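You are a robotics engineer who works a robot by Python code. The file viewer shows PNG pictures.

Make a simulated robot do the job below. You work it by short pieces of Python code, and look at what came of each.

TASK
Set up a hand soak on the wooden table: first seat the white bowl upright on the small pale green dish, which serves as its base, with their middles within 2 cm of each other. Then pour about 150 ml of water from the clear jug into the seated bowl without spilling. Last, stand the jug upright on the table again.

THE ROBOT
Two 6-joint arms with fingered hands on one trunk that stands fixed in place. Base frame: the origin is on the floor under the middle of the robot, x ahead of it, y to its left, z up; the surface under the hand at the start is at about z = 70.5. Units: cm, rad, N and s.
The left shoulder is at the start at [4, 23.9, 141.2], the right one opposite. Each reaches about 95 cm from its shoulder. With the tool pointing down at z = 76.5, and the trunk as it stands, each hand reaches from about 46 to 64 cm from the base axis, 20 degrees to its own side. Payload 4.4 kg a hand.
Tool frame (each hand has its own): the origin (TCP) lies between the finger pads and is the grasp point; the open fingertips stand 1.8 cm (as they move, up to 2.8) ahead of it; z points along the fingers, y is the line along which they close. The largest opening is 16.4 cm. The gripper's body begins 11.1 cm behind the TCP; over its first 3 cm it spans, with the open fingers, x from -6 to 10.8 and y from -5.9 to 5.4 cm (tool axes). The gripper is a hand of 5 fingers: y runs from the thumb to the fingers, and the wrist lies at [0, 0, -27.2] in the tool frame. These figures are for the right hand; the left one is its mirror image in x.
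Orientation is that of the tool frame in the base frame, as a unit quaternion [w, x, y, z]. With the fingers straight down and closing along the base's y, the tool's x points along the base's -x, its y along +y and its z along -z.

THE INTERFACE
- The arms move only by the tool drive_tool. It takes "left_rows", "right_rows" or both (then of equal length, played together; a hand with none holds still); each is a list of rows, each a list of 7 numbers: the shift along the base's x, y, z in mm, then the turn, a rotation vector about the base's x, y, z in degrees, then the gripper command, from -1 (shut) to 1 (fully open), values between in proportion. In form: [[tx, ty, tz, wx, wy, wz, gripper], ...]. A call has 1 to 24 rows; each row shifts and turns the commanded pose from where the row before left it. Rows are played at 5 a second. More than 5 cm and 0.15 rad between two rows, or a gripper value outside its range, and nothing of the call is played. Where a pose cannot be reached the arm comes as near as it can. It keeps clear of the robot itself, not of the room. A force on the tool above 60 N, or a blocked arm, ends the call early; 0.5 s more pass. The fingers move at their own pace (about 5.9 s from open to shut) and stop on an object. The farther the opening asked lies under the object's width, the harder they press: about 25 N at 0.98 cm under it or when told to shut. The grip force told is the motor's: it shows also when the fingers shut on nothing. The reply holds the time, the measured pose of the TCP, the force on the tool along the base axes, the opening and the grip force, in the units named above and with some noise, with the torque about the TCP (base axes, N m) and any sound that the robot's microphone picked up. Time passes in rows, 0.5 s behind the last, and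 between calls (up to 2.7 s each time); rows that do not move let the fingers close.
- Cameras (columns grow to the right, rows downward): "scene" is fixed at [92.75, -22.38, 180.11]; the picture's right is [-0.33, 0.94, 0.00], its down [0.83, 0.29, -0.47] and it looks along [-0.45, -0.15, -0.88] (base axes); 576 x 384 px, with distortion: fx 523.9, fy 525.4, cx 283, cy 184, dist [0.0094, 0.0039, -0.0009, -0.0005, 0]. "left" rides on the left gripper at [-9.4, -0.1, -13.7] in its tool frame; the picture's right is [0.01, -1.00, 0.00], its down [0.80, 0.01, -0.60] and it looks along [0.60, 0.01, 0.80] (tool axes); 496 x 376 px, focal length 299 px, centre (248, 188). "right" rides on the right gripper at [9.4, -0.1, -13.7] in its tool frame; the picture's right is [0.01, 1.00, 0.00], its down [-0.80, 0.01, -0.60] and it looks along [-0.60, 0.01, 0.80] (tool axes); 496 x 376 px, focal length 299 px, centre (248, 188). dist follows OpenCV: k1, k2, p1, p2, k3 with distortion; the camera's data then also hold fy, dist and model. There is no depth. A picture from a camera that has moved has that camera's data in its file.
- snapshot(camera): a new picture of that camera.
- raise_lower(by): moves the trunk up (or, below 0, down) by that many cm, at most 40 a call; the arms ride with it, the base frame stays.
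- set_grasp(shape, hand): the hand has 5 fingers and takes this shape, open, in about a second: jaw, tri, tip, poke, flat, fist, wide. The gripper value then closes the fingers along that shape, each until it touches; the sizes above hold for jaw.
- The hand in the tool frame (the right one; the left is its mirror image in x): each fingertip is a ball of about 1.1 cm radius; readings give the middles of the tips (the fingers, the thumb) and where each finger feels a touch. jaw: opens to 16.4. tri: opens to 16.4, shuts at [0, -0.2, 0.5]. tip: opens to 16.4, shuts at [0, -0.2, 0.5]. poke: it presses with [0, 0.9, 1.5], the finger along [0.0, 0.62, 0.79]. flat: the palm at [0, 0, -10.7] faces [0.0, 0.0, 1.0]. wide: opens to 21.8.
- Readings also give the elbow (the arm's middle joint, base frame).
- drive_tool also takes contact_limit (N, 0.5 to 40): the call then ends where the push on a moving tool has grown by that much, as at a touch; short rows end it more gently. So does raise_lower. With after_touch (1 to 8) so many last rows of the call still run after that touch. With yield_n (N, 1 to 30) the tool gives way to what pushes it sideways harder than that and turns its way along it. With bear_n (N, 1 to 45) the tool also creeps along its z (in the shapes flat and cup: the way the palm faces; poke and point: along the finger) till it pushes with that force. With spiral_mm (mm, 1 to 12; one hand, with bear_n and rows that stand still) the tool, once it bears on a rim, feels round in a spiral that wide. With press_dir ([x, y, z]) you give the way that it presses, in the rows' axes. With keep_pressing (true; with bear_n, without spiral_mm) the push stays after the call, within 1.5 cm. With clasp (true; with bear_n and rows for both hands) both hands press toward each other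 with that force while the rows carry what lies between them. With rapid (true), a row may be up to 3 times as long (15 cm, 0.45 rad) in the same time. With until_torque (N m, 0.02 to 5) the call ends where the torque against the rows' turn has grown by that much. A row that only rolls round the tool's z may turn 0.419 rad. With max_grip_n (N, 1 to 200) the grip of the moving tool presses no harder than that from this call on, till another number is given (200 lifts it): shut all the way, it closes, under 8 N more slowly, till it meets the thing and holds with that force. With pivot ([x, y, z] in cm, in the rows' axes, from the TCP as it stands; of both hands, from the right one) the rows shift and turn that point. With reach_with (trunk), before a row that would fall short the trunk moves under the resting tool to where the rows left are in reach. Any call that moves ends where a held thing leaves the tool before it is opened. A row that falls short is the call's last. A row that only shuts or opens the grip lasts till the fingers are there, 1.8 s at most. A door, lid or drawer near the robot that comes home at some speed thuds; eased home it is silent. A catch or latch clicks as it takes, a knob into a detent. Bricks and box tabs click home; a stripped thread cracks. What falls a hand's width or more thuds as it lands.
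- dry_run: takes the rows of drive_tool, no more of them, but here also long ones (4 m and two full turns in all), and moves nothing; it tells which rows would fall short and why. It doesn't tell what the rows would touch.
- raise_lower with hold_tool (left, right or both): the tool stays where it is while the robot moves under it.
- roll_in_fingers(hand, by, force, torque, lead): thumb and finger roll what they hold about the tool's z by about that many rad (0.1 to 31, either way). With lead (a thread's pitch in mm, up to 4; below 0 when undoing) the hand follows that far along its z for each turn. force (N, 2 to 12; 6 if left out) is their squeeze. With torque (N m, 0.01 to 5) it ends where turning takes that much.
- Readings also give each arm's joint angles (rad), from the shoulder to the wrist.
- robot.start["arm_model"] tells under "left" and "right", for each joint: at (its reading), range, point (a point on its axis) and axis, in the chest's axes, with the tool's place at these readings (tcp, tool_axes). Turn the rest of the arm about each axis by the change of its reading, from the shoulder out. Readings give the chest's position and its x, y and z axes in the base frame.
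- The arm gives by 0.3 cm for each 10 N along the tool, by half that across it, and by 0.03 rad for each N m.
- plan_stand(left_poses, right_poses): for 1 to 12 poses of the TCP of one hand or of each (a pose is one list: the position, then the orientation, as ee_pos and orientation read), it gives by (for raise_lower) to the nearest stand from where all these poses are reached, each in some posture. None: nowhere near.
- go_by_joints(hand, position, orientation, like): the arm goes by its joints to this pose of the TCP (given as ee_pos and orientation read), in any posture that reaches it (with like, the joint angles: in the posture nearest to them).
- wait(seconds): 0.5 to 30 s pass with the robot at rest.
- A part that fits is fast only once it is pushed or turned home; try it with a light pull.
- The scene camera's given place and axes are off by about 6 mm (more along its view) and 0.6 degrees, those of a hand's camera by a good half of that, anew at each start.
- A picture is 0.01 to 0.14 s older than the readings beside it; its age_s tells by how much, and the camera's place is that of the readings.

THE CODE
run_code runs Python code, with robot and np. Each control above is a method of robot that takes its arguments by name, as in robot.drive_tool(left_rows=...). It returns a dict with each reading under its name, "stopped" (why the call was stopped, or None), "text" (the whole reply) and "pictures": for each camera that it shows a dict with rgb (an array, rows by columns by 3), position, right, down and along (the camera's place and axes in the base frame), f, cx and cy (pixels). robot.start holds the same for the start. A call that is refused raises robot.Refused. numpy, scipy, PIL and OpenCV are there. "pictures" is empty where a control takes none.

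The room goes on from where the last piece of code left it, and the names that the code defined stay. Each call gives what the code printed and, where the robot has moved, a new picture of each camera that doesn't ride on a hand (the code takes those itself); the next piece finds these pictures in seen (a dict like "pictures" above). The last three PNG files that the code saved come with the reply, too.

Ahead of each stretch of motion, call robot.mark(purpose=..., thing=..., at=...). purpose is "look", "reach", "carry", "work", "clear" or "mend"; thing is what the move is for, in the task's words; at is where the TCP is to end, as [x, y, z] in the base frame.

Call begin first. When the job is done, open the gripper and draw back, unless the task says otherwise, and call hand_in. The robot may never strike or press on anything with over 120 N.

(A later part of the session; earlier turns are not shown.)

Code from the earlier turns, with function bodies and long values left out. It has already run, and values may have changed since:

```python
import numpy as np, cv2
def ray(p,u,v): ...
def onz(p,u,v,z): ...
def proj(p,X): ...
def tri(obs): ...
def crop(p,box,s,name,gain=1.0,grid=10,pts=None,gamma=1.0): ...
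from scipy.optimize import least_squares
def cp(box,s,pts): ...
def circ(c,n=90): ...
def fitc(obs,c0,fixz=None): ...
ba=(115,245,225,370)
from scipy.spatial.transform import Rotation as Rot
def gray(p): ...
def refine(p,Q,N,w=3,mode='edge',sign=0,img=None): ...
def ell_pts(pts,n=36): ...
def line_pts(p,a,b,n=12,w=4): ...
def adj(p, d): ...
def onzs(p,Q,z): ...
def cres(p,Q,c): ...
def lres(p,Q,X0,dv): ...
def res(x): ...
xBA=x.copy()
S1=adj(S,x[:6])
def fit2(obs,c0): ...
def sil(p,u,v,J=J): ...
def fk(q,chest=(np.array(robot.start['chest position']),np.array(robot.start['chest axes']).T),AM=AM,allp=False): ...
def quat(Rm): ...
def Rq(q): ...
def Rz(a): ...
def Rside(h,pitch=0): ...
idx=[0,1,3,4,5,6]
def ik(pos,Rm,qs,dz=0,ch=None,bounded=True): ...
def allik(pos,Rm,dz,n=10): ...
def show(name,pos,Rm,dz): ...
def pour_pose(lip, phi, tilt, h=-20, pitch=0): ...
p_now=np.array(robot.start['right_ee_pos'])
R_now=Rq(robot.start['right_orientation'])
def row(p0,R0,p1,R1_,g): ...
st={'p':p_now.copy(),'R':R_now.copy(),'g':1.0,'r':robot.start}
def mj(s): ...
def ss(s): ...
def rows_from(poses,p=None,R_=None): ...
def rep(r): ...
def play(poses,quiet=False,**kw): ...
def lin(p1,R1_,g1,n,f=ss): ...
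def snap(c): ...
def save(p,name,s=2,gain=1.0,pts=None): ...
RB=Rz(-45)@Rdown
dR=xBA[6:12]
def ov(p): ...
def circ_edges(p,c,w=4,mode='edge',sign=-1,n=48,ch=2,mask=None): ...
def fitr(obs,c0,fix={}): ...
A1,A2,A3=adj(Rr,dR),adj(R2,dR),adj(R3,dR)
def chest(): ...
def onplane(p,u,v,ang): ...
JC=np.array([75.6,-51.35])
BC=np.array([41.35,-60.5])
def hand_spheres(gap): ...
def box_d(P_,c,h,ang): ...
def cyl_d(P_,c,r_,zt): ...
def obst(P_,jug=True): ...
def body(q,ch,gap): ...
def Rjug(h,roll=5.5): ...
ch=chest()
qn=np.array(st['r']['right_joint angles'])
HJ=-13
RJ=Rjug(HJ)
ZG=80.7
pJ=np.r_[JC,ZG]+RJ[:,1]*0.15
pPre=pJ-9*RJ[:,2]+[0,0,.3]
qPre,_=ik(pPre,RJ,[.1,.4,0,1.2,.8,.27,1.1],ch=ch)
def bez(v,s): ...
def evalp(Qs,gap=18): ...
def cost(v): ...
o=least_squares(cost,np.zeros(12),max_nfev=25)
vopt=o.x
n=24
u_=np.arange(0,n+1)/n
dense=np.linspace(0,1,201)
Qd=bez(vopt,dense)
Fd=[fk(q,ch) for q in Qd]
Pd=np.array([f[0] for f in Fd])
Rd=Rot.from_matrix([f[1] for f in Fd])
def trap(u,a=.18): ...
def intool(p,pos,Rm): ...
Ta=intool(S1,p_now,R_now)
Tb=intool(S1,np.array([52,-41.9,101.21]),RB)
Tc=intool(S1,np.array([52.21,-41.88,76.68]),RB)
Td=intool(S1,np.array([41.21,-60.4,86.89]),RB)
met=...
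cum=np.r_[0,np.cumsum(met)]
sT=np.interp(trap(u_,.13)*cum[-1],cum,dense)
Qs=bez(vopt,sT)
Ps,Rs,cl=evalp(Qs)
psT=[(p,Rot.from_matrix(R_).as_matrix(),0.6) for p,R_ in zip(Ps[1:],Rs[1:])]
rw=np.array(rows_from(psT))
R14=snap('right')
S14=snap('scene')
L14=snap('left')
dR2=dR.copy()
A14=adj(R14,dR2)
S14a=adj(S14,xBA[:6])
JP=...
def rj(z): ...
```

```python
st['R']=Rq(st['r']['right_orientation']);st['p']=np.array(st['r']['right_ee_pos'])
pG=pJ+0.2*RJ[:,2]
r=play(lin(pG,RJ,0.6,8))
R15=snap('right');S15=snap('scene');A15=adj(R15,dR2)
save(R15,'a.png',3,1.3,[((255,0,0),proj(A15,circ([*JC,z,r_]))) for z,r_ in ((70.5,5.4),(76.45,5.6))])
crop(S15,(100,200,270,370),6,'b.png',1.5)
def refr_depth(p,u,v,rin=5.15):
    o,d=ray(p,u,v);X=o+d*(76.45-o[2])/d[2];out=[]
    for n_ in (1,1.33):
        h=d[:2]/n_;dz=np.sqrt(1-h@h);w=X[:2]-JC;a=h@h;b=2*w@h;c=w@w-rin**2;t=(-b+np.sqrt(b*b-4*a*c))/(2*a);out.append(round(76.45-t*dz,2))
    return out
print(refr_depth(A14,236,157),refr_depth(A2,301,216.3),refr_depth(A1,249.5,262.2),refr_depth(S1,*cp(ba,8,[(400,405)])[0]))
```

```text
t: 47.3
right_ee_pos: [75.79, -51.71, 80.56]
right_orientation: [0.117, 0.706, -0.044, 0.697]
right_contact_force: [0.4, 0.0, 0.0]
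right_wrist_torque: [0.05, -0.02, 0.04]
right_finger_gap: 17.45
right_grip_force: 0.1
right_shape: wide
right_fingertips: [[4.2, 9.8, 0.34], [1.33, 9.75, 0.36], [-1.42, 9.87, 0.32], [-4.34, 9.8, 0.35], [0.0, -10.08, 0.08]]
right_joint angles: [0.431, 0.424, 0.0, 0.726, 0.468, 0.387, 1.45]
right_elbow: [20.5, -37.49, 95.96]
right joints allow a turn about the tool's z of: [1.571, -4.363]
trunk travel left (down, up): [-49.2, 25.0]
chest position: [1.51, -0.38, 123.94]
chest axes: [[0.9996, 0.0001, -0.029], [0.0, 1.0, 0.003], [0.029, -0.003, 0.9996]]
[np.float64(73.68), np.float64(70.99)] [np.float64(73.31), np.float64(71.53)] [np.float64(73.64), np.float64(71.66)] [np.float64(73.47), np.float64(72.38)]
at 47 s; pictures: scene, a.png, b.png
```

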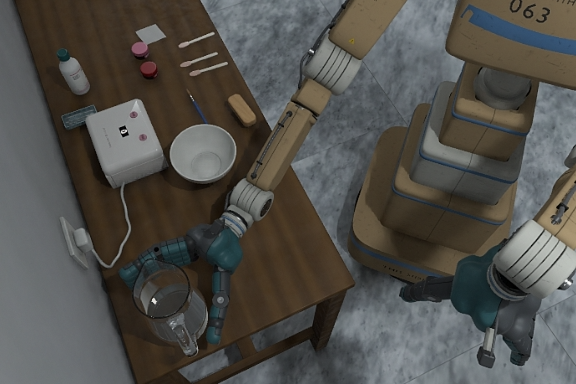

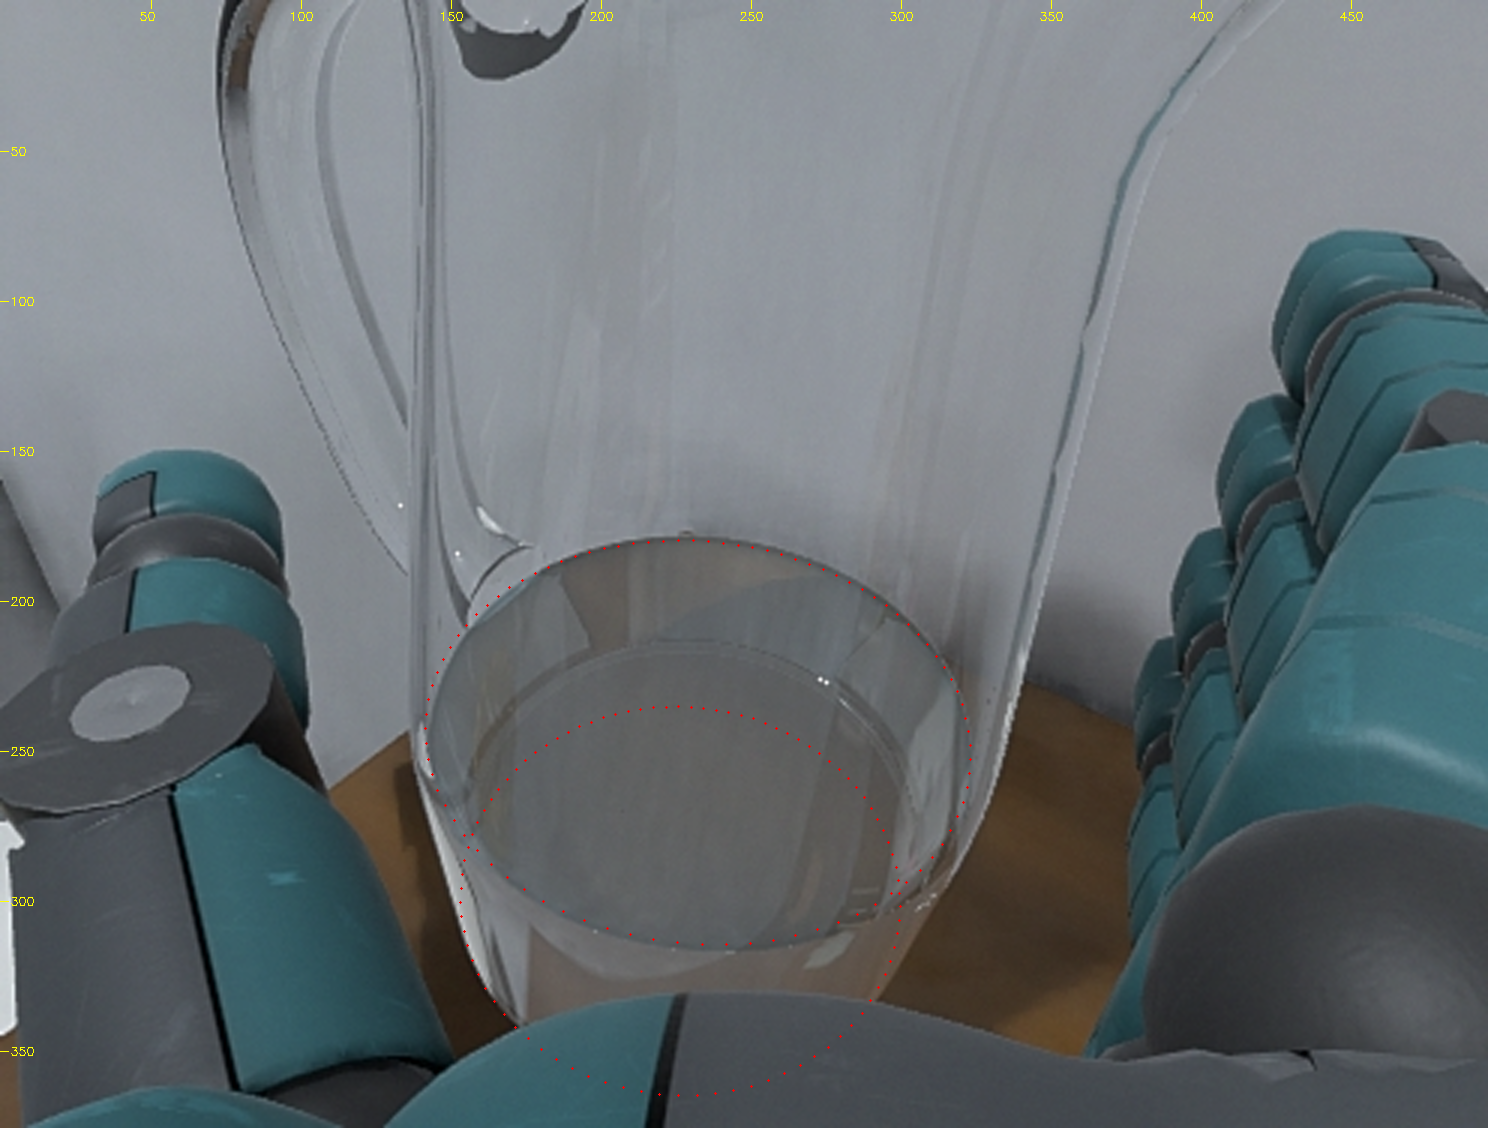

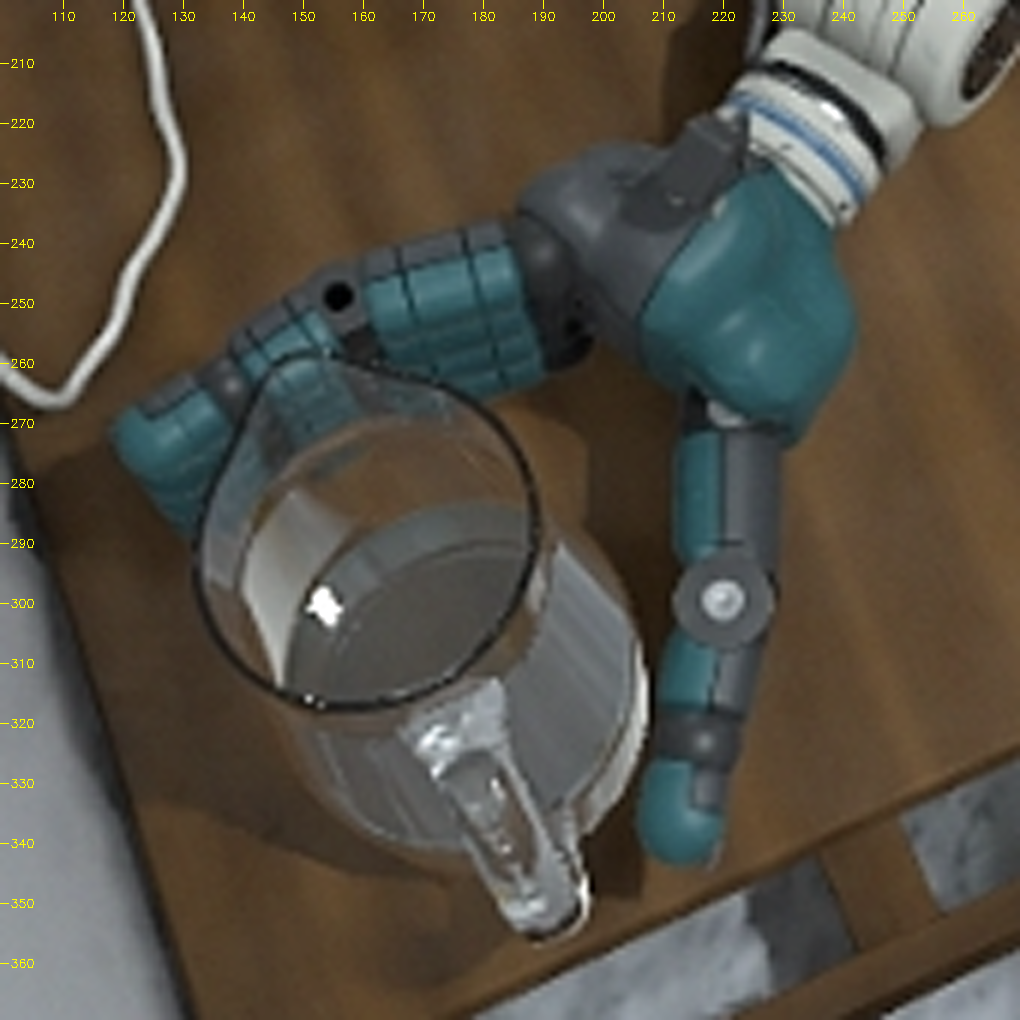

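```python
r=play([(st['p'],RJ,-1)]*3)
R16=snap('right');S16=snap('scene');A16=adj(R16,dR2)
save(R16,'a.png',3,1.3,[((255,0,0),proj(A16,circ([*JC,z,r_]))) for z,r_ in ((70.5,5.4),(76.45,5.6))])
crop(S16,(100,200,270,370),6,'b.png',1.5,pts=[((255,0,0),proj(S1,circ([*JC,91.7,4.95],40)))])
```

```text
t: 51.0
right_ee_pos: [75.67, -51.6, 80.67]
right_orientation: [0.117, 0.705, -0.046, 0.698]
right_contact_force: [-0.2, -0.9, 0.2]
right_mean force: [0.22, -0.36, -0.03]
right_wrist_torque: [-0.03, 0.01, -0.06]
right_finger_gap: 10.38
right_grip_force: 25.5
right_shape: wide
right_fingertips: [[4.33, 6.01, 0.63], [1.45, 6.01, 0.57], [-1.34, 6.1, 0.55], [-4.28, 5.99, 0.5], [0.01, -7.04, 0.24]]
right_touch: [[4.28, 5.13, 0.51], [1.39, 5.21, 0.44], [-1.38, 5.14, 0.41], [-4.17, 5.21, 0.48], [-0.13, -5.84, 0.35]]
right_joint angles: [0.433, 0.424, 0.0, 0.726, 0.475, 0.387, 1.443]
right_elbow: [20.37, -37.45, 96.1]
right joints allow a turn about the tool's z of: [1.571, -4.363]
trunk travel left (down, up): [-49.2, 25.0]
chest position: [1.52, -0.38, 123.94]
chest axes: [[0.9996, 0.0001, -0.029], [0.0, 1.0, 0.0031], [0.029, -0.0031, 0.9996]]
at 51 s; pictures: scene, a.png, b.png
```

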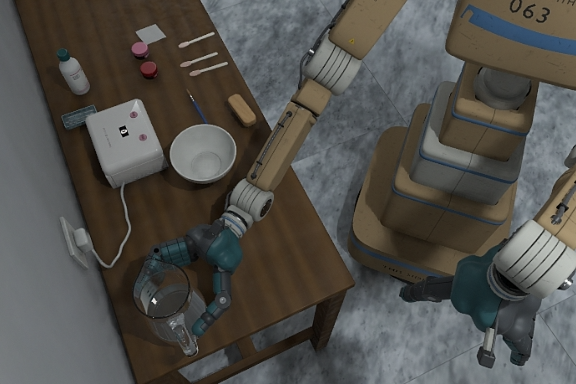

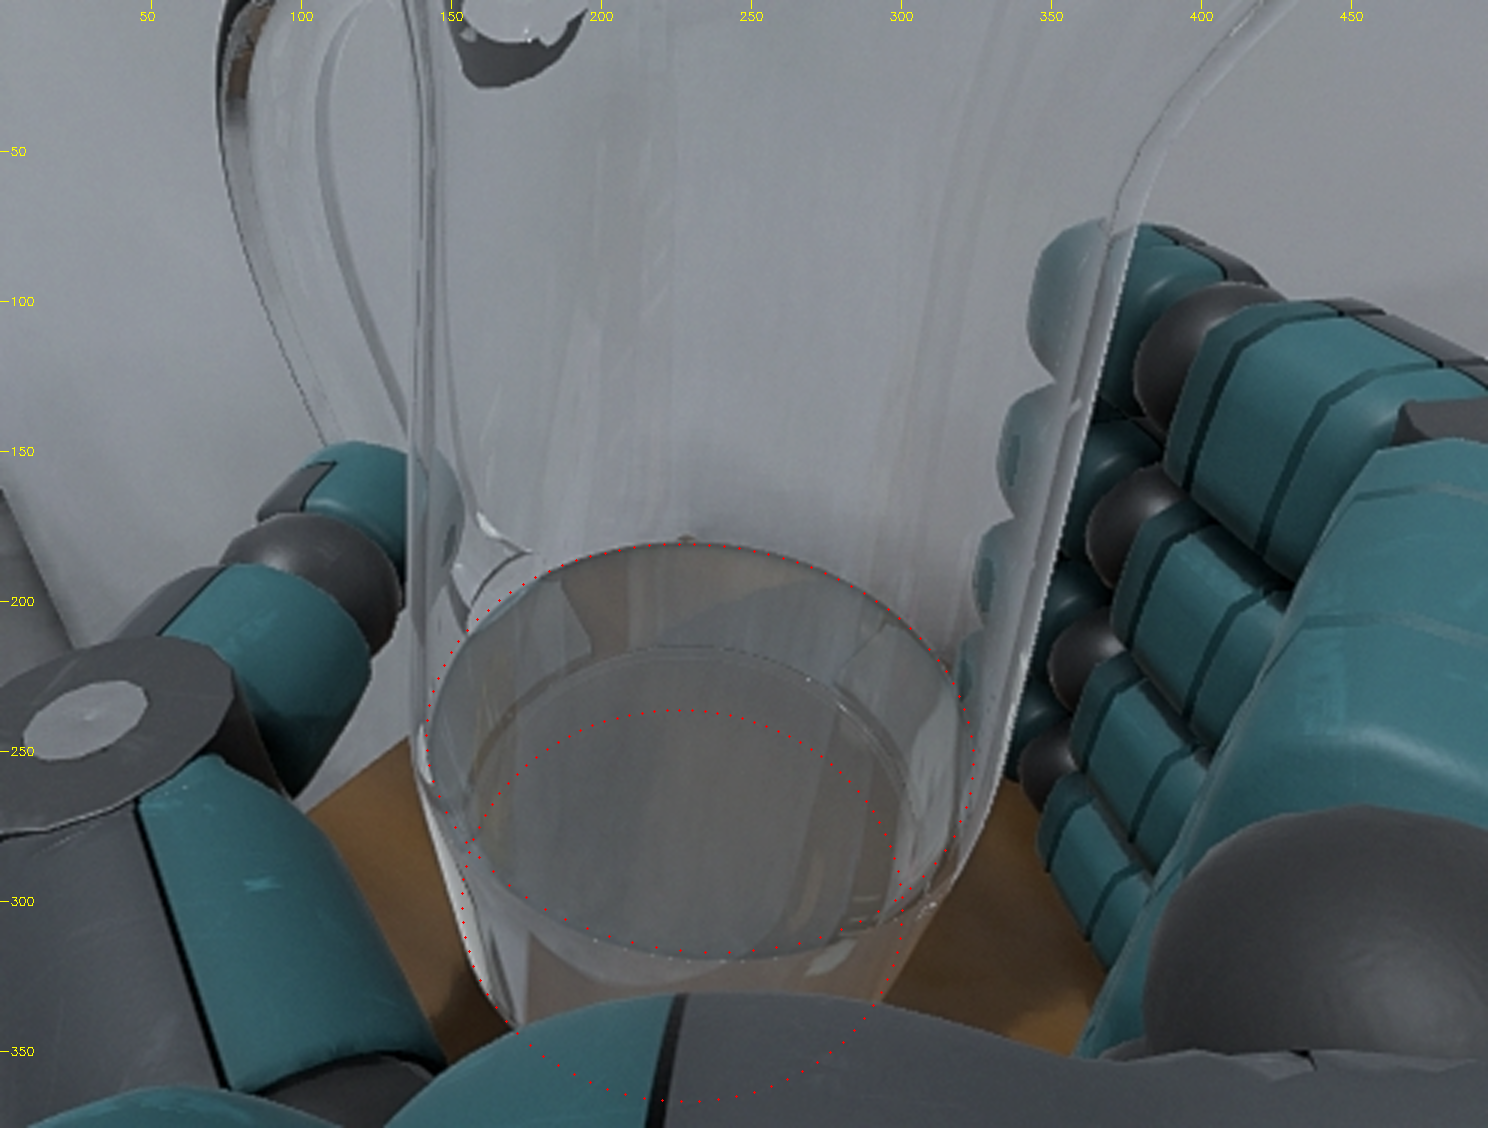

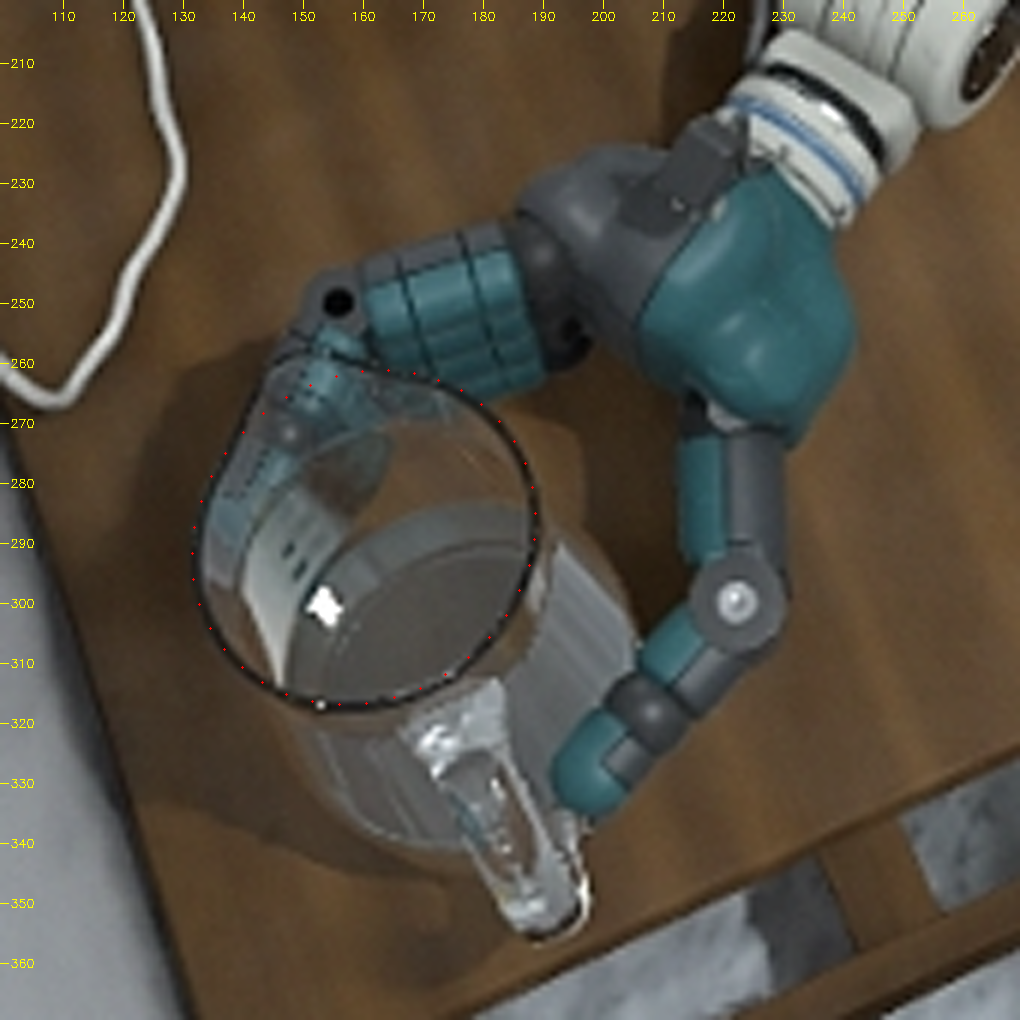

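```python
pG0=np.array(st['r']['right_ee_pos']);RG0=Rq(st['r']['right_orientation']);ch=chest();qG=np.array(st['r']['right_joint angles'])
Tg=intool(S1,pG0,RG0)
def onx(p,u,v,x): o,d=ray(p,u,v);return o+d*(x-o[0])/d[0]
print('PIP',onx(Tg,156,249.7,5.7),'thumb joint',onx(Tg,222.3,299.8,1.5),'thumbtip',onx(Tg,198,328.7,0))
def hand_spheres(gap):
    yt=gap/2+.9;Sx=[]
    for x in (4.3,1.4,-1.4,-4.3):
        for y,z,r_ in ((yt,.6,1.2),((yt+8)/2,-2.4,1.4),(8,-5.5,1.7),(6.3,-9,1.7)): Sx.append((x,y,z,r_))
    for y,z,r_ in ((yt+.8,.3,1.2),((yt+8.8)/2,-2.5,1.4),(8,-5.7,1.9),(6.3,-9,1.8)): Sx.append((0,-y,z,r_))
    for x in (-3.6,0,3.6):
        for y in (-3.1,3.1):
            for z in (-13.5,-16): Sx.append((x,y,z,3.0))
    Sx+=[(9.4,0,-13.7,2.2),(-7,0,-14.3,1.5),(0,0,-20,4.0),(0,0,-23.5,4.0),(0,0,-27.2,4.8)]
    return np.array(Sx)
SPH=-133.
g=np.arange(-6.5,6.5,.15);zz=np.arange(71.2+.075,91.7,.15);GX,GY,GZ=np.meshgrid(g,g,zz,indexing='ij')
def rin(z,a): return rj(z)-.27+1.2*np.clip((z-87.3)/4.4,0,1)**1.3*np.exp(-(a/.42)**2)
m=np.hypot(GX,GY)<rin(GZ,np.arctan2(GY,GX));VX,VY,VZ=GX[m],GY[m],GZ[m];dv=.15**3
print('V0',(VZ<76.45).sum()*dv)
zl=np.linspace(80,91.7,60)
for th in range(64,90,2):
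    t=np.radians(th);hgt=VZ*np.cos(t)-VX*np.sin(t);gen=zl*np.cos(t)-rin(zl,0)*np.sin(t)
    print(th,'lip',round((hgt<gen[-1]).sum()*dv),'crest',round((hgt<gen.max()).sum()*dv),'round rim',round((hgt<91.7*np.cos(t)-4.7*np.sin(t)).sum()*dv))
def ev(a): return np.array([np.cos(np.radians(a)),np.sin(np.radians(a)),0])
LIP0=np.r_[JC,91.7]+6.1*ev(SPH);lipT=RG0.T@(LIP0-pG0)
JS=np.array([np.r_[JC,z]+rj(z)*ev(a) for z in np.linspace(70.5,91.7,15) for a in range(0,360,20)]+[LIP0,np.r_[JC,90]+5.4*ev(SPH)]+[np.r_[JC,z]+r_*ev(48) for r_,z in((9,77),(11,80),(12,84),(11,88))]);JST=(JS-pG0)@RG0
def Rpour(phi,tilt,eps):
    return Rot.from_rotvec(np.cross([0,0,1],ev(phi))*np.radians(tilt)).as_matrix()@Rz(phi-(SPH+eps))@RG0
def clear(p,Rm,qs):
    q,e=ik(p,Rm,qs,ch=ch);P_,rad,_,_=body(q,ch,10.4);o=obst(P_,False);c={k:round(float((v-rad).min()),1) for k,v in o.items()}
    o=obst(p+JST@Rm.T,False);cj={k:round(float(v.min()),1) for k,v in o.items()}
    return q,e,c,cj
for phi in (-135,-150,-165):
  for eps in (0,10):
    for tl in (65,85):
        Rm=Rpour(phi,tl,eps);p=np.r_[BC,83.5]-2*ev(phi)-Rm@lipT;q,e,c,cj=clear(p,Rm,[0,.3,0,1.4,1,.8,2])
        print(phi,eps,tl,q.round(2),round(e,2),'hand',{k:v for k,v in c.items() if v<7},'jug',{k:v for k,v in cj.items() if v<7})
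```

```text
PIP [ 5.7    7.524 -6.044] thumb joint [ 1.5   -7.805 -6.157] thumbtip [ 0.    -7.04   0.622]
V0 492.3483749999999
64 lip 748 crest 748 round rim 943
66 lip 665 crest 667 round rim 865
68 lip 582 crest 594 round rim 783
70 lip 502 crest 526 round rim 701
72 lip 424 crest 461 round rim 619
74 lip 350 crest 397 round rim 539
76 lip 279 crest 337 round rim 462
78 lip 215 crest 284 round rim 385
80 lip 156 crest 236 round rim 313
82 lip 104 crest 192 round rim 246
84 lip 59 crest 152 round rim 183
86 lip 25 crest 116 round rim 126
88 lip 3 crest 83 round rim 76
-135 0 65 [-0.06  0.26  0.    1.18  0.74  1.01  2.09] 0.0 hand {'table': -0.6, 'bowl': -3.1} jug {'table': 4.7, 'bowl': 2.0}
-135 0 85 [-0.04  0.22  0.    1.29  0.89  1.07  2.22] 0.0 hand {'table': 1.5, 'bowl': -1.5} jug {'bowl': 3.4}
-135 10 65 [-0.1   0.23  0.    1.37  0.99  0.83  1.84] 0.0 hand {'table': 1.4, 'bowl': -3.0} jug {'table': 4.6, 'bowl': 1.9}
-135 10 85 [-0.1   0.22  0.    1.48  1.14  0.88  1.98] 0.0 hand {'table': 5.4, 'bowl': -1.4} jug {'bowl': 3.4}
-150 0 65 [0.11 0.23 0.   1.01 0.94 1.15 1.86] 0.0 hand {'table': -2.8, 'bowl': -3.1} jug {'table': 4.7, 'bowl': 2.0}
-150 0 85 [0.15 0.21 0.   1.08 1.05 1.26 2.03] 0.0 hand {'table': -0.3, 'bowl': -1.5} jug {'bowl': 3.4}
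-150 10 65 [0.08 0.21 0.   1.19 1.19 1.04 1.62] 0.0 hand {'table': 0.8, 'bowl': -3.0} jug {'table': 4.6, 'bowl': 1.9}
-150 10 85 [0.09 0.2  0.   1.29 1.27 1.12 1.81] 0.0 hand {'table': 4.0, 'bowl': -1.4} jug {'bowl': 3.4}
-165 0 65 [0.34 0.23 0.   0.69 1.12 1.36 1.76] 0.0 hand {'table': -3.3, 'bowl': -3.1} jug {'table': 4.7, 'bowl': 2.0, 'plug': 6.7}
-165 0 85 [0.39 0.23 0.   0.73 1.2  1.49 1.97] 0.0 hand {'table': -0.3, 'bowl': -1.5} jug {'bowl': 3.4, 'plug': 6.5}
-165 10 65 [0.3  0.22 0.   0.9  1.33 1.28 1.55] 0.0 hand {'table': 0.5, 'bowl': -3.0} jug {'table': 4.6, 'bowl': 1.9, 'plug': 5.7}
-165 10 85 [0.31 0.23 0.   0.99 1.38 1.37 1.76] 0.0 hand {'table': 3.9, 'bowl': -1.4} jug {'bowl': 3.4, 'plug': 5.4}
at 51 s; pictures: none, as the robot has not moved
```

```python
PHI=-135.;EPS=8.
def lipz(t): return 80.0+1.0+1.6+6.0*np.cos(np.radians(t))+3.2*np.sin(np.radians(t))
def pourp(t,back=2.8):
    Rm=Rpour(PHI,t,EPS);return np.r_[BC,lipz(t)]-back*ev(PHI)-Rm@lipT,Rm
for t in (60,66,72,76,82):
    p,Rm=pourp(t);q,e,c,cj=clear(p,Rm,[0,.3,0,1.4,1,.8,2]);print(t,p.round(1),round(lipz(t),1),q.round(2),{k:v for k,v in c.items() if v<7},{k:v for k,v in cj.items() if v<7})
robot.mark(purpose='carry',thing='clear jug',at=[float(v) for v in pourp(62)[0]])
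st['p']=pG0.copy();st['R']=RG0.copy()
ps=lin(pG0+[-0.6,0.05,3.2],RG0,-1,6);ps+= [ps[-1]]*4
r=play(ps)
R17=snap('right');A17=adj(R17,dR2)
def jugpts(r,P_): return np.array(r['right_ee_pos'])+((P_-pG0)@RG0)@Rq(r['right_orientation']).T
save(R17,'a.png',3,1.3,[((255,0,0),proj(A17,jugpts(r,circ([*JC,z,r_])))) for z,r_ in ((70.5,5.4),(76.45,5.6))])
```

```text
60 [ 52.9 -50.4  87.9] 88.4 [-0.14  0.26  0.    1.5   1.04  0.76  1.68] {'table': 4.9, 'bowl': -0.1} {'bowl': 5.7}
66 [ 52.9 -50.4  88.8] 88.0 [-0.12  0.25  0.    1.51  1.06  0.78  1.74] {'table': 5.7, 'bowl': 0.6} {'bowl': 6.2}
72 [ 52.8 -50.6  89.7] 87.5 [-0.11  0.24  0.    1.52  1.08  0.81  1.8 ] {'table': 6.1, 'bowl': 0.9} {'bowl': 6.6}
76 [ 52.6 -50.7  90.2] 87.2 [-0.11  0.23  0.    1.53  1.1   0.83  1.84] {'table': 6.4, 'bowl': 0.9} {'bowl': 6.8}
82 [ 52.4 -51.   90.9] 86.6 [-0.1   0.22  0.    1.54  1.13  0.86  1.9 ] {'table': 6.8, 'bowl': 1.0} {'bowl': 6.5}
t: 53.1
right_ee_pos: [74.93, -51.61, 83.79]
right_orientation: [0.117, 0.706, -0.044, 0.697]
right_contact_force: [0.0, -0.4, -13.2]
right_mean force: [-0.05, -0.35, -12.95]
right_wrist_torque: [-0.1, 0.06, 0.0]
right_finger_gap: 10.33
right_grip_force: 24.8
right_shape: wide
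right_fingertips: [[4.33, 6.01, 0.63], [1.45, 6.01, 0.57], [-1.34, 6.1, 0.55], [-4.28, 5.99, 0.5], [0.01, -7.04, 0.24]]
right_touch: [[4.33, 5.11, 0.6], [1.33, 5.15, 0.59], [-1.45, 5.09, 0.65], [-4.25, 5.09, 0.6], [-0.22, -5.89, 0.42]]
right_joint angles: [0.342, 0.452, 0.0, 0.97, 0.738, 0.255, 1.192]
right_elbow: [17.18, -38.79, 94.86]
right joints allow a turn about the tool's z of: [1.745, -4.189]
trunk travel left (down, up): [-49.2, 25.0]
chest position: [1.72, -0.54, 123.9]
chest axes: [[0.9995, 0.0001, -0.0305], [0.0, 1.0, 0.0042], [0.0305, -0.0042, 0.9995]]
at 53 s; pictures: scene, a.png
```

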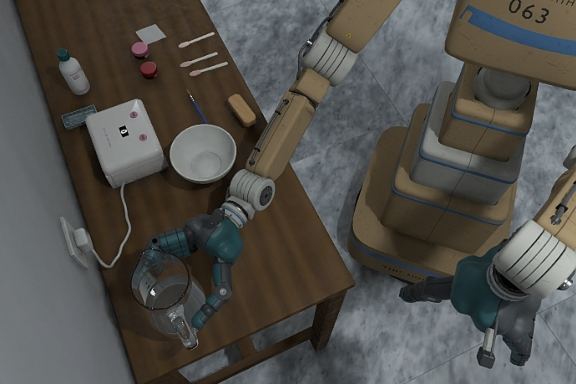

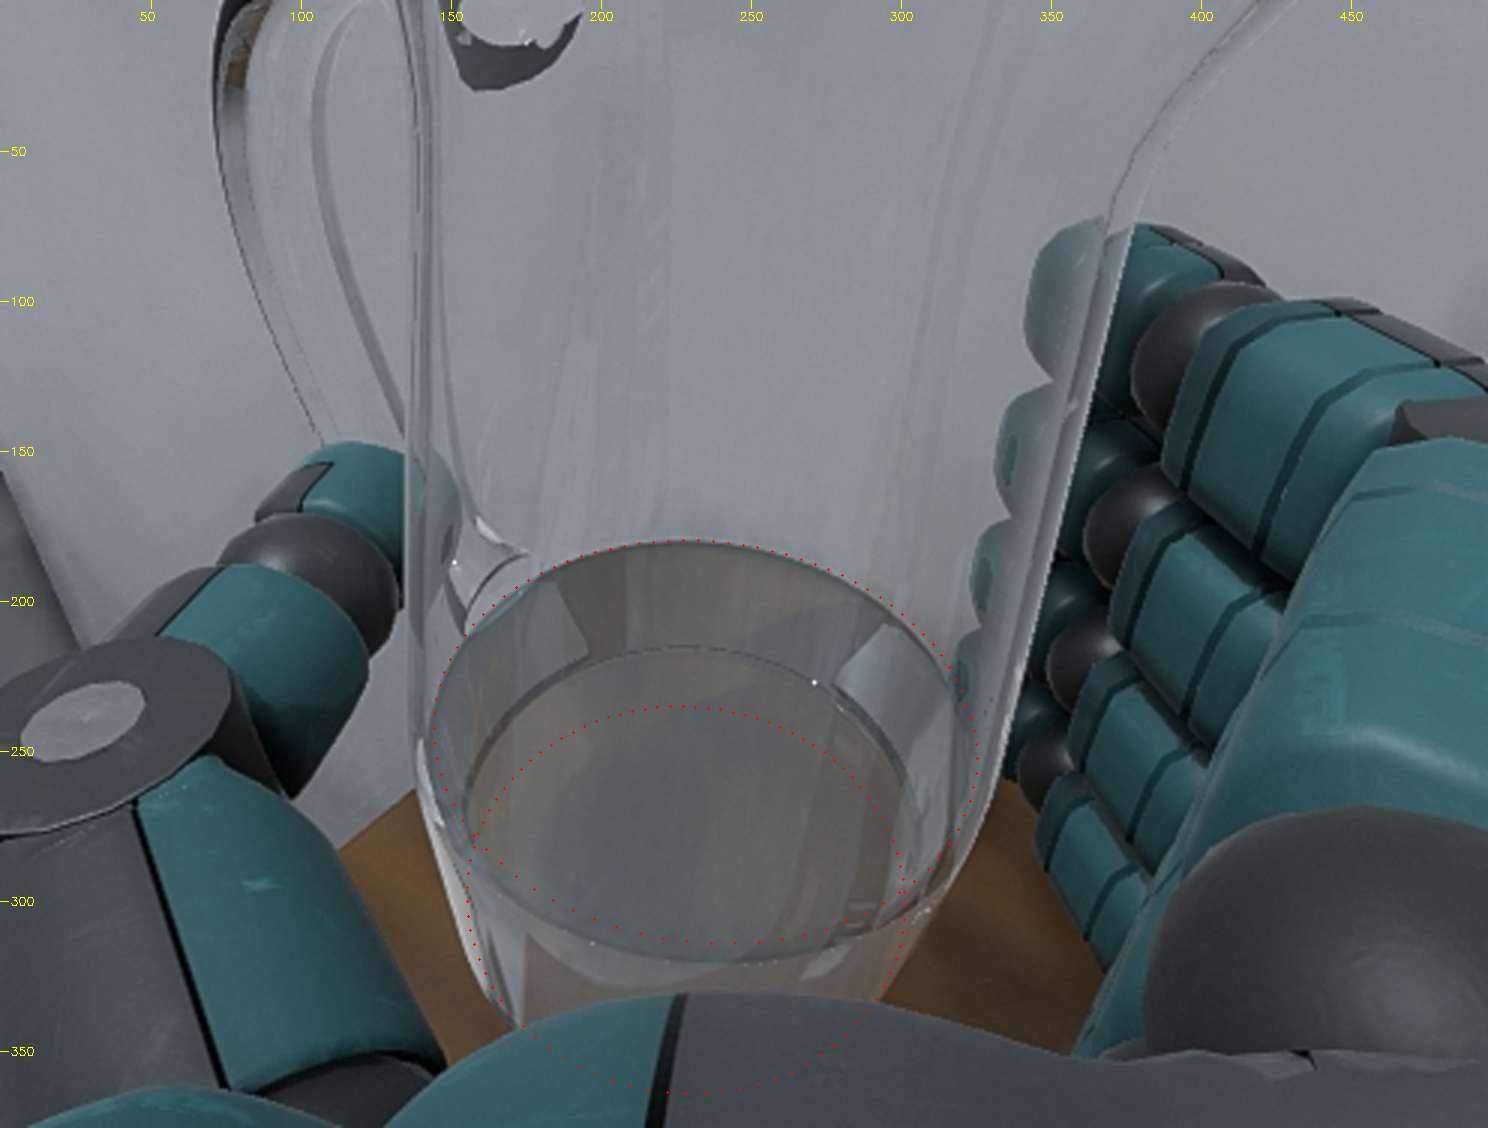

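```python
from scipy.optimize import brentq
def hand_spheres(gap):
    yt=gap/2+.9;Sx=[]
    for x in (4.3,1.4,-1.4,-4.3):
        for y,z,r_ in ((yt,.6,1.2),((yt+7.7)/2,-2.6,1.4),(7.7,-6,1.85),(6.2,-9,1.85)): Sx.append((x,y,z,r_))
    for y,z,r_ in ((yt+.8,.3,1.2),((yt+8.8)/2,-2.5,1.4),(8,-6,1.9),(6.3,-9,1.8)): Sx.append((0,-y,z,r_))
    for x in (-3.6,0,3.6):
        for y in (-3.1,3.1):
            for z in (-13.5,-16): Sx.append((x,y,z,3.0))
    Sx+=[(9.4,0,-13.7,2.2),(-7,0,-14.3,1.5),(0,0,-20,4.0),(0,0,-23.5,4.0),(0,0,-27.2,4.8)]
    return np.array(Sx)
HS=hand_spheres(10.4);BACK=2.9
def hb(p,Rm): return (cyl_d(p+HS[:,:3]@Rm.T,BC,7.5,80.1)-HS[:,3]).min()
def pourp(t,cl=1.15):
    Rm=Rpour(PHI,t,EPS);f=lambda z:np.r_[BC,z]-BACK*ev(PHI)-Rm@lipT
    z=brentq(lambda z:hb(f(z),Rm)-cl,84,110);return f(z),Rm
for t in (50,60,66,72,76,82): p,Rm=pourp(t);print(t,p,(p+Rm@lipT))
T1=62;pE,RE=pourp(T1,1.4);p0=st['p'].copy();n=24;psC=[];q=qG
for s in np.arange(1,n+1)/n:
    p=p0+(pE-p0)*ss(s);p[2]=p0[2]+(pE[2]-p0[2])*ss(s/.7)
    w=ss(s);tl=T1*float(trap((s-.2)/.8,.3))
    Rm=Rpour(SPH+EPS+(PHI-SPH-EPS)*w,tl,EPS);psC.append((p,Rm,-1))
    q,e,c,cj=clear(p,Rm,q);print(round(tl),p.round(1),q.round(2),{k:v for k,v in c.items() if v<6},{k:v for k,v in cj.items() if v<6})
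print(robot.dry_run(right_rows=rows_from(psC))['text'])
print(robot.dry_run(right_rows=rows_from(psC[3::4]+[(*pourp(t),-1) for t in (70,78,86)]))['text'])
```

```text
50 [ 52.788 -50.546  89.84 ] [ 43.401 -58.449  92.429]
60 [ 52.975 -50.36   89.544] [ 43.401 -58.449  89.97 ]
66 [ 52.958 -50.377  89.556] [ 43.401 -58.449  88.674]
72 [ 52.844 -50.49   90.021] [ 43.401 -58.449  87.841]
76 [ 52.716 -50.619  90.476] [ 43.401 -58.449  87.443]
82 [ 52.445 -50.89   91.04 ] [ 43.401 -58.449  86.757]
0 [ 75.  -51.5  83.9] [0.35 0.45 0.   0.96 0.74 0.25 1.2 ] {'table': 4.9, 'bowl': 5.2, 'plug': 5.5} {'table': 3.3}
0 [ 74.6 -51.5  84.1] [0.33 0.45 0.   0.99 0.79 0.24 1.15] {'table': 5.1, 'bowl': 5.3, 'plug': 5.5} {'table': 3.4}
0 [ 74.1 -51.5  84.4] [0.31 0.46 0.   1.03 0.87 0.23 1.07] {'table': 5.4, 'bowl': 5.3, 'plug': 5.5} {'table': 3.7}
0 [ 73.4 -51.5  84.7] [0.29 0.46 0.   1.08 0.99 0.22 0.95] {'table': 5.7, 'bowl': 5.4, 'plug': 5.6} {'table': 4.1}
0 [ 72.6 -51.4  85.2] [0.26 0.46 0.   1.13 1.13 0.22 0.81] {'bowl': 5.6, 'plug': 5.7} {'table': 4.5}
1 [ 71.6 -51.4  85.6] [0.23 0.46 0.   1.19 1.27 0.22 0.69] {'bowl': 5.7, 'plug': 5.8} {'table': 4.9}
2 [ 70.5 -51.3  86.1] [0.19 0.47 0.   1.25 1.37 0.23 0.61] {'bowl': 5.9} {'table': 5.3}
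4 [ 69.3 -51.2  86.7] [0.16 0.47 0.   1.3  1.43 0.25 0.59] {'bowl': 5.7} {'table': 5.7}
7 [ 68.1 -51.2  87.2] [0.12 0.46 0.   1.35 1.44 0.27 0.61] {'bowl': 5.2} {}
11 [ 66.8 -51.1  87.7] [0.09 0.46 0.   1.39 1.43 0.3  0.68] {'bowl': 4.9} {}
15 [ 65.4 -51.   88.2] [0.06 0.45 0.   1.43 1.4  0.34 0.77] {'bowl': 4.6} {}
20 [ 64.  -51.   88.7] [0.03 0.44 0.   1.46 1.36 0.38 0.87] {'bowl': 4.5} {}
25 [ 62.6 -50.9  89.1] [-0.    0.42  0.    1.49  1.33  0.42  0.96] {'bowl': 4.5} {}
29 [ 61.3 -50.8  89.5] [-0.03  0.41  0.    1.51  1.3   0.45  1.05] {'bowl': 4.7} {}
34 [ 60.  -50.7  89.7] [-0.05  0.39  0.    1.53  1.26  0.49  1.14] {'bowl': 4.5} {}
38 [ 58.7 -50.7  89.9] [-0.07  0.37  0.    1.55  1.23  0.54  1.23] {'bowl': 4.0} {}
43 [ 57.5 -50.6  89.9] [-0.09  0.35  0.    1.55  1.2   0.58  1.31] {'bowl': 3.5} {}
48 [ 56.4 -50.5  89.9] [-0.1   0.33  0.    1.56  1.17  0.62  1.4 ] {'bowl': 3.0} {}
52 [ 55.5 -50.5  89.9] [-0.11  0.31  0.    1.56  1.14  0.66  1.48] {'bowl': 2.6} {}
56 [ 54.6 -50.4  89.9] [-0.12  0.29  0.    1.56  1.13  0.69  1.54] {'bowl': 2.1} {}
58 [ 53.9 -50.4  89.9] [-0.13  0.28  0.    1.56  1.12  0.71  1.58] {'bowl': 1.8} {}
60 [ 53.4 -50.4  89.9] [-0.14  0.27  0.    1.57  1.11  0.73  1.61] {'bowl': 1.6} {}
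62 [ 53.1 -50.4  89.9] [-0.14  0.27  0.    1.57  1.11  0.74  1.63] {'bowl': 1.4} {}
62 [ 53.  -50.4  89.9] [-0.14  0.26  0.    1.57  1.1   0.74  1.63] {'bowl': 1.4} {}
every row is in reach
right fingertips at the last pose, as now bent (base frame): [[50.2, -56.9, 87.8], [52.0, -55.3, 86.2], [53.7, -53.7, 84.7], [55.5, -52.0, 83.1], [54.0, -46.1, 95.3]]
every row is in reach
right fingertips at the last pose, as now bent (base frame): [[50.4, -56.7, 86.8], [52.5, -54.7, 86.3], [54.5, -52.8, 85.8], [56.6, -50.9, 85.4], [51.4, -48.7, 97.8]]
at 53 s; pictures: scene
```

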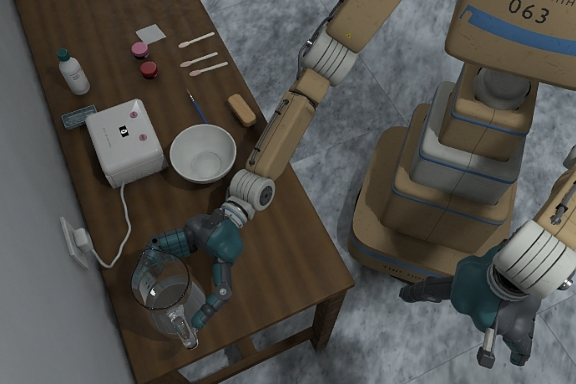

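```python
r=play(psC)
W=[]
def weigh(sec):
    r=robot.wait(seconds=sec);st['r']=r;W.append((r['t'],r['right_mean force']));print('t',r['t'],'mean',r['right_mean force'],'tq',r['right_wrist_torque']);return r
r=weigh(1.0);r=weigh(1.0)
def tilt_now(r): a=Rq(r['right_orientation'])@RG0.T@[0,0,1];return np.degrees(np.arccos(a[2])),np.degrees(np.arctan2(a[1],a[0]))
def look(r):
    Rn=snap('right');Sn=snap('scene');Ln=snap('left')
    print('tilt',np.round(tilt_now(r),2),'lip',jugpts(r,LIP0[None])[0])
    save(Rn,'a.png',2,1.3)
    crop(Sn,(150,90,290,250),7,'b.png',1.3,pts=[((255,0,0),proj(S1,jugpts(r,np.vstack([circ([*JC,91.7,4.95],24),LIP0]))))])
    return Rn,Sn
R18,S18=look(r)
```

```text
t: 59.0
right_ee_pos: [53.07, -50.2, 89.82]
right_orientation: [-0.142, 0.416, -0.405, 0.802]
right_contact_force: [0.5, -0.5, -12.7]
right_wrist_torque: [-0.22, 0.17, 0.01]
right_finger_gap: 10.29
right_grip_force: 24.7
right_shape: wide
right_fingertips: [[4.31, 6.11, 0.66], [1.45, 6.08, 0.66], [-1.31, 6.04, 0.63], [-4.33, 6.1, 0.55], [0.05, -6.88, 0.3]]
right_touch: [[4.29, 5.21, 0.53], [1.44, 5.21, 0.5], [-1.42, 5.26, 0.42], [-4.24, 5.21, 0.52], [-0.19, -5.8, 0.29]]
right_joint angles: [-0.143, 0.257, 0.0, 1.562, 1.084, 0.744, 1.646]
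right_elbow: [-0.6, -33.16, 89.9]
right joints allow a turn about the tool's z of: [1.222, -4.538]
trunk travel left (down, up): [-49.2, 25.0]
chest position: [1.44, -0.53, 123.8]
chest axes: [[0.9996, 0.0001, -0.0286], [0.0, 1.0, 0.0036], [0.0286, -0.0036, 0.9996]]
t 60.0 mean [-0.01, 0.07, -12.97] tq [-0.22, 0.19, 0.0]
t 61.0 mean [0.1, 0.06, -13.2] tq [-0.24, 0.22, 0.03]
tilt [  61.81 -134.73] lip [ 43.553 -58.323  89.874]
at 61 s; pictures: scene, a.png, b.png
```

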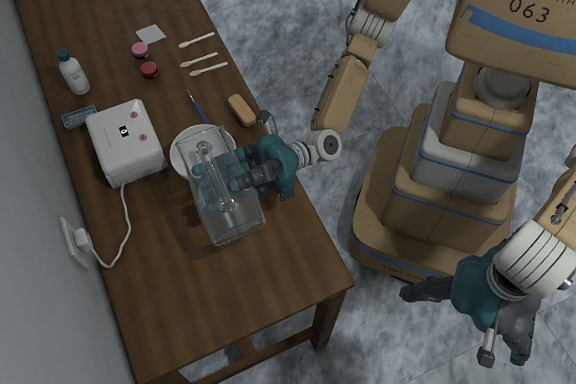

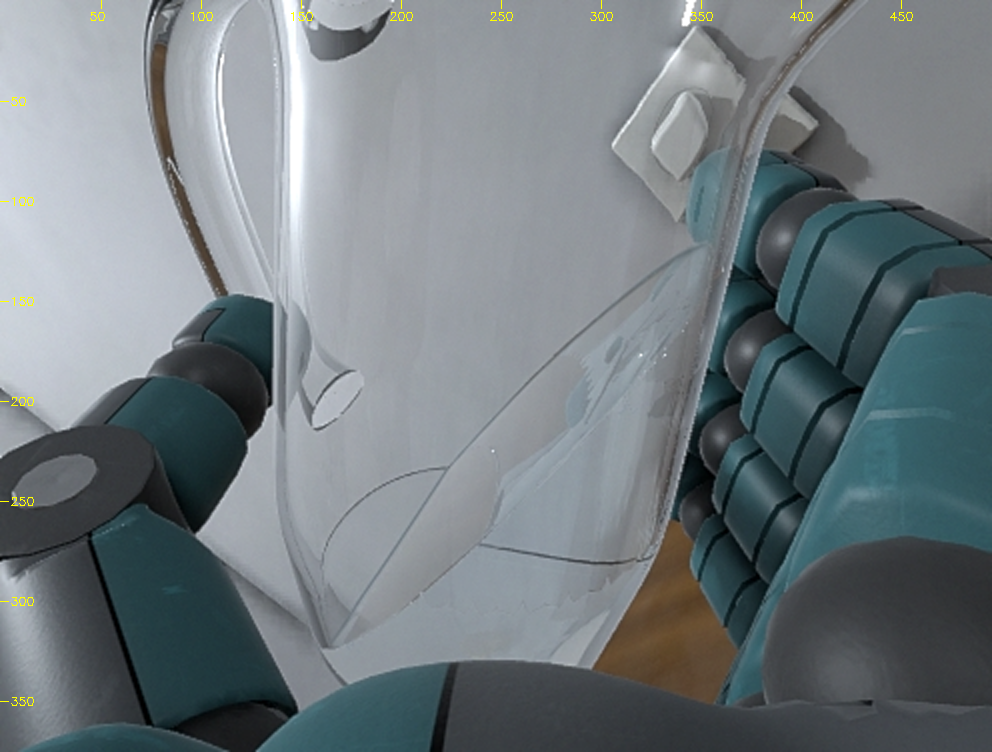

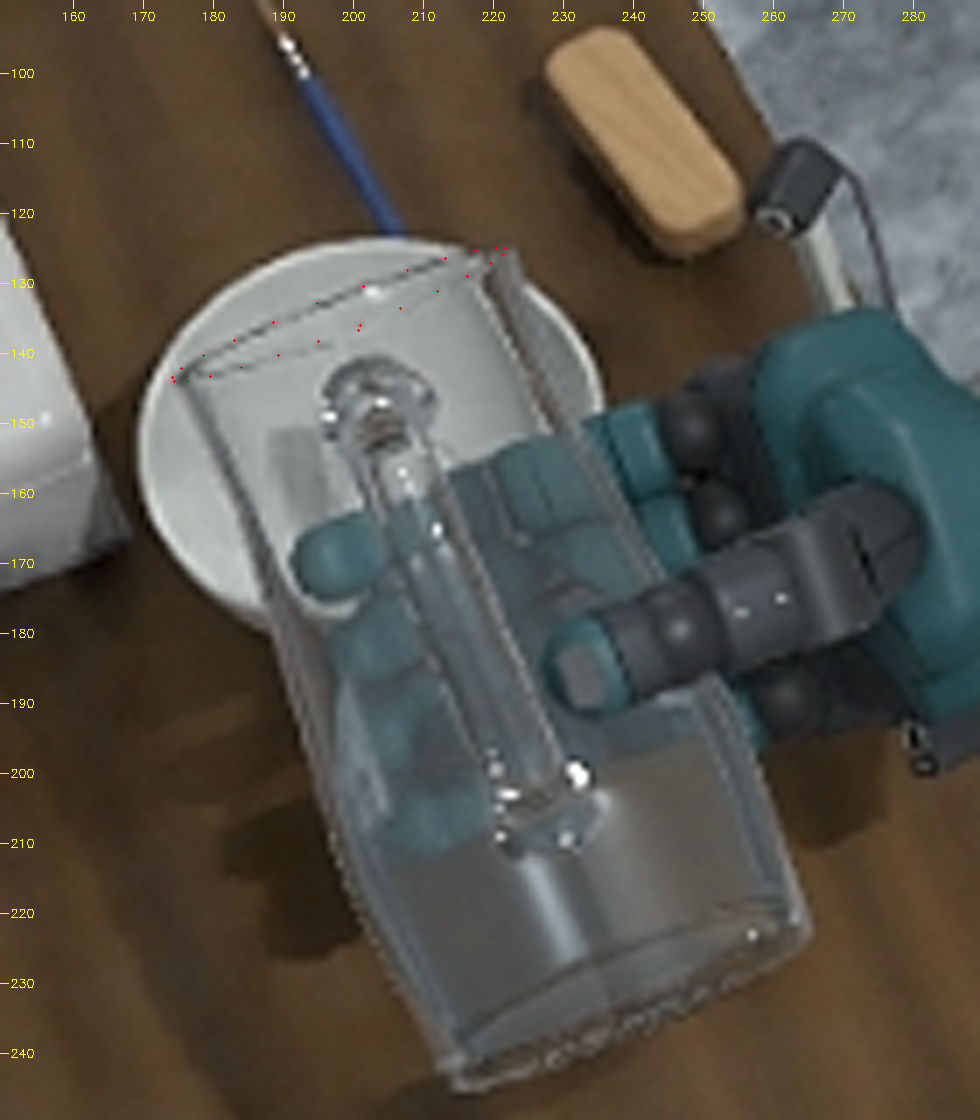

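```python
def orth(p):
    M=np.stack([p['right'],p['down'],p['along']],1);U,_,Vt=np.linalg.svd(M);M=U@Vt;q=dict(p);q['right'],q['down'],q['along']=M.T;return q
CT=orth({'position':np.array([9.4,-.1,-13.7]),'right':np.array([.0125,1,0.001]),'down':np.array([-.8,.0095,-.6]),'along':np.array([-.6,.0085,.8]),'f':299.4,'cx':248.,'cy':188.})
CT=adj(CT,dR2)
CG=dict(CT);CG['position']=pG0+RG0@CT['position']
for k in('right','down','along'): CG[k]=RG0@CT[k]
def withimg(c,p): q=dict(c);q['rgb']=p['rgb'];return q
w17=np.array([(690,541),(560,566),(470,630),(430,720),(445,810),(500,880),(600,938),(740,963),(860,935),(935,872),(968,770),(930,650),(820,565)])/3-.5
cw,e=fitr([(CG,w17)],[*JC,76.45,5.6],{3:5.6});print(cw,e)
JH=cw[:2];ZW0=cw[2]
def hitwall(u,v):
    o,d=ray(CG,u,v);t=np.arange(8,40,.01);X=o+t[:,None]*d
    ins=(np.hypot(*(X[:,:2]-JH).T)<rj(X[:,2]+76.45-ZW0)-.27)&(X[:,2]>71.2+ZW0-76.45)
    return X[np.where(ins)[0][-1]] if ins.any() else None
VW=np.stack([VX,VY,VZ],1)@Rz(SPH).T+np.r_[JH,ZW0-76.45]
def upvec(r): return RG0@Rq(r['right_orientation']).T@[0,0,1]
def volume(r,pts):
    up=upvec(r);X=np.array([hitwall(*q) for q in pts]);h=X@up;hv=VW@up
    lip=(np.r_[JH,91.7+ZW0-76.45]+5.9*ev(SPH))@up
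    return [int((hv<a).sum()*dv) for a in h],np.round(h-lip,2)
def waterline(p,guess,w=4):
    G=np.array(guess,float);T=np.gradient(G,axis=0);N=np.stack([T[:,1],-T[:,0]],1);N/=np.linalg.norm(N,axis=1)[:,None]
    return refine(p,G,N,w,'min')
wl=waterline(R18,np.array([(370,580),(410,518),(470,438),(510,395),(560,348),(610,303),(660,268)])/2-.5)
print(wl,volume(st['r'],wl))
crop(R18,(140,90,380,340),4,'a.png',1.4,gamma=2,grid=20,pts=[((255,0,0),wl)])
```

```text
[ 75.365 -51.28   76.401   5.6  ] 0.55
[[185.676 290.259]
 [206.299 259.767]
 [236.052 219.762]
 [255.985 198.485]
 [280.38  174.457]
 [305.749 152.562]
 [329.844 133.992]] ([487, 483, 486, 491, 495, 493, 494], array([-2.23, -2.25, -2.23, -2.2 , -2.17, -2.18, -2.17]))
at 61 s; pictures: a.png
```

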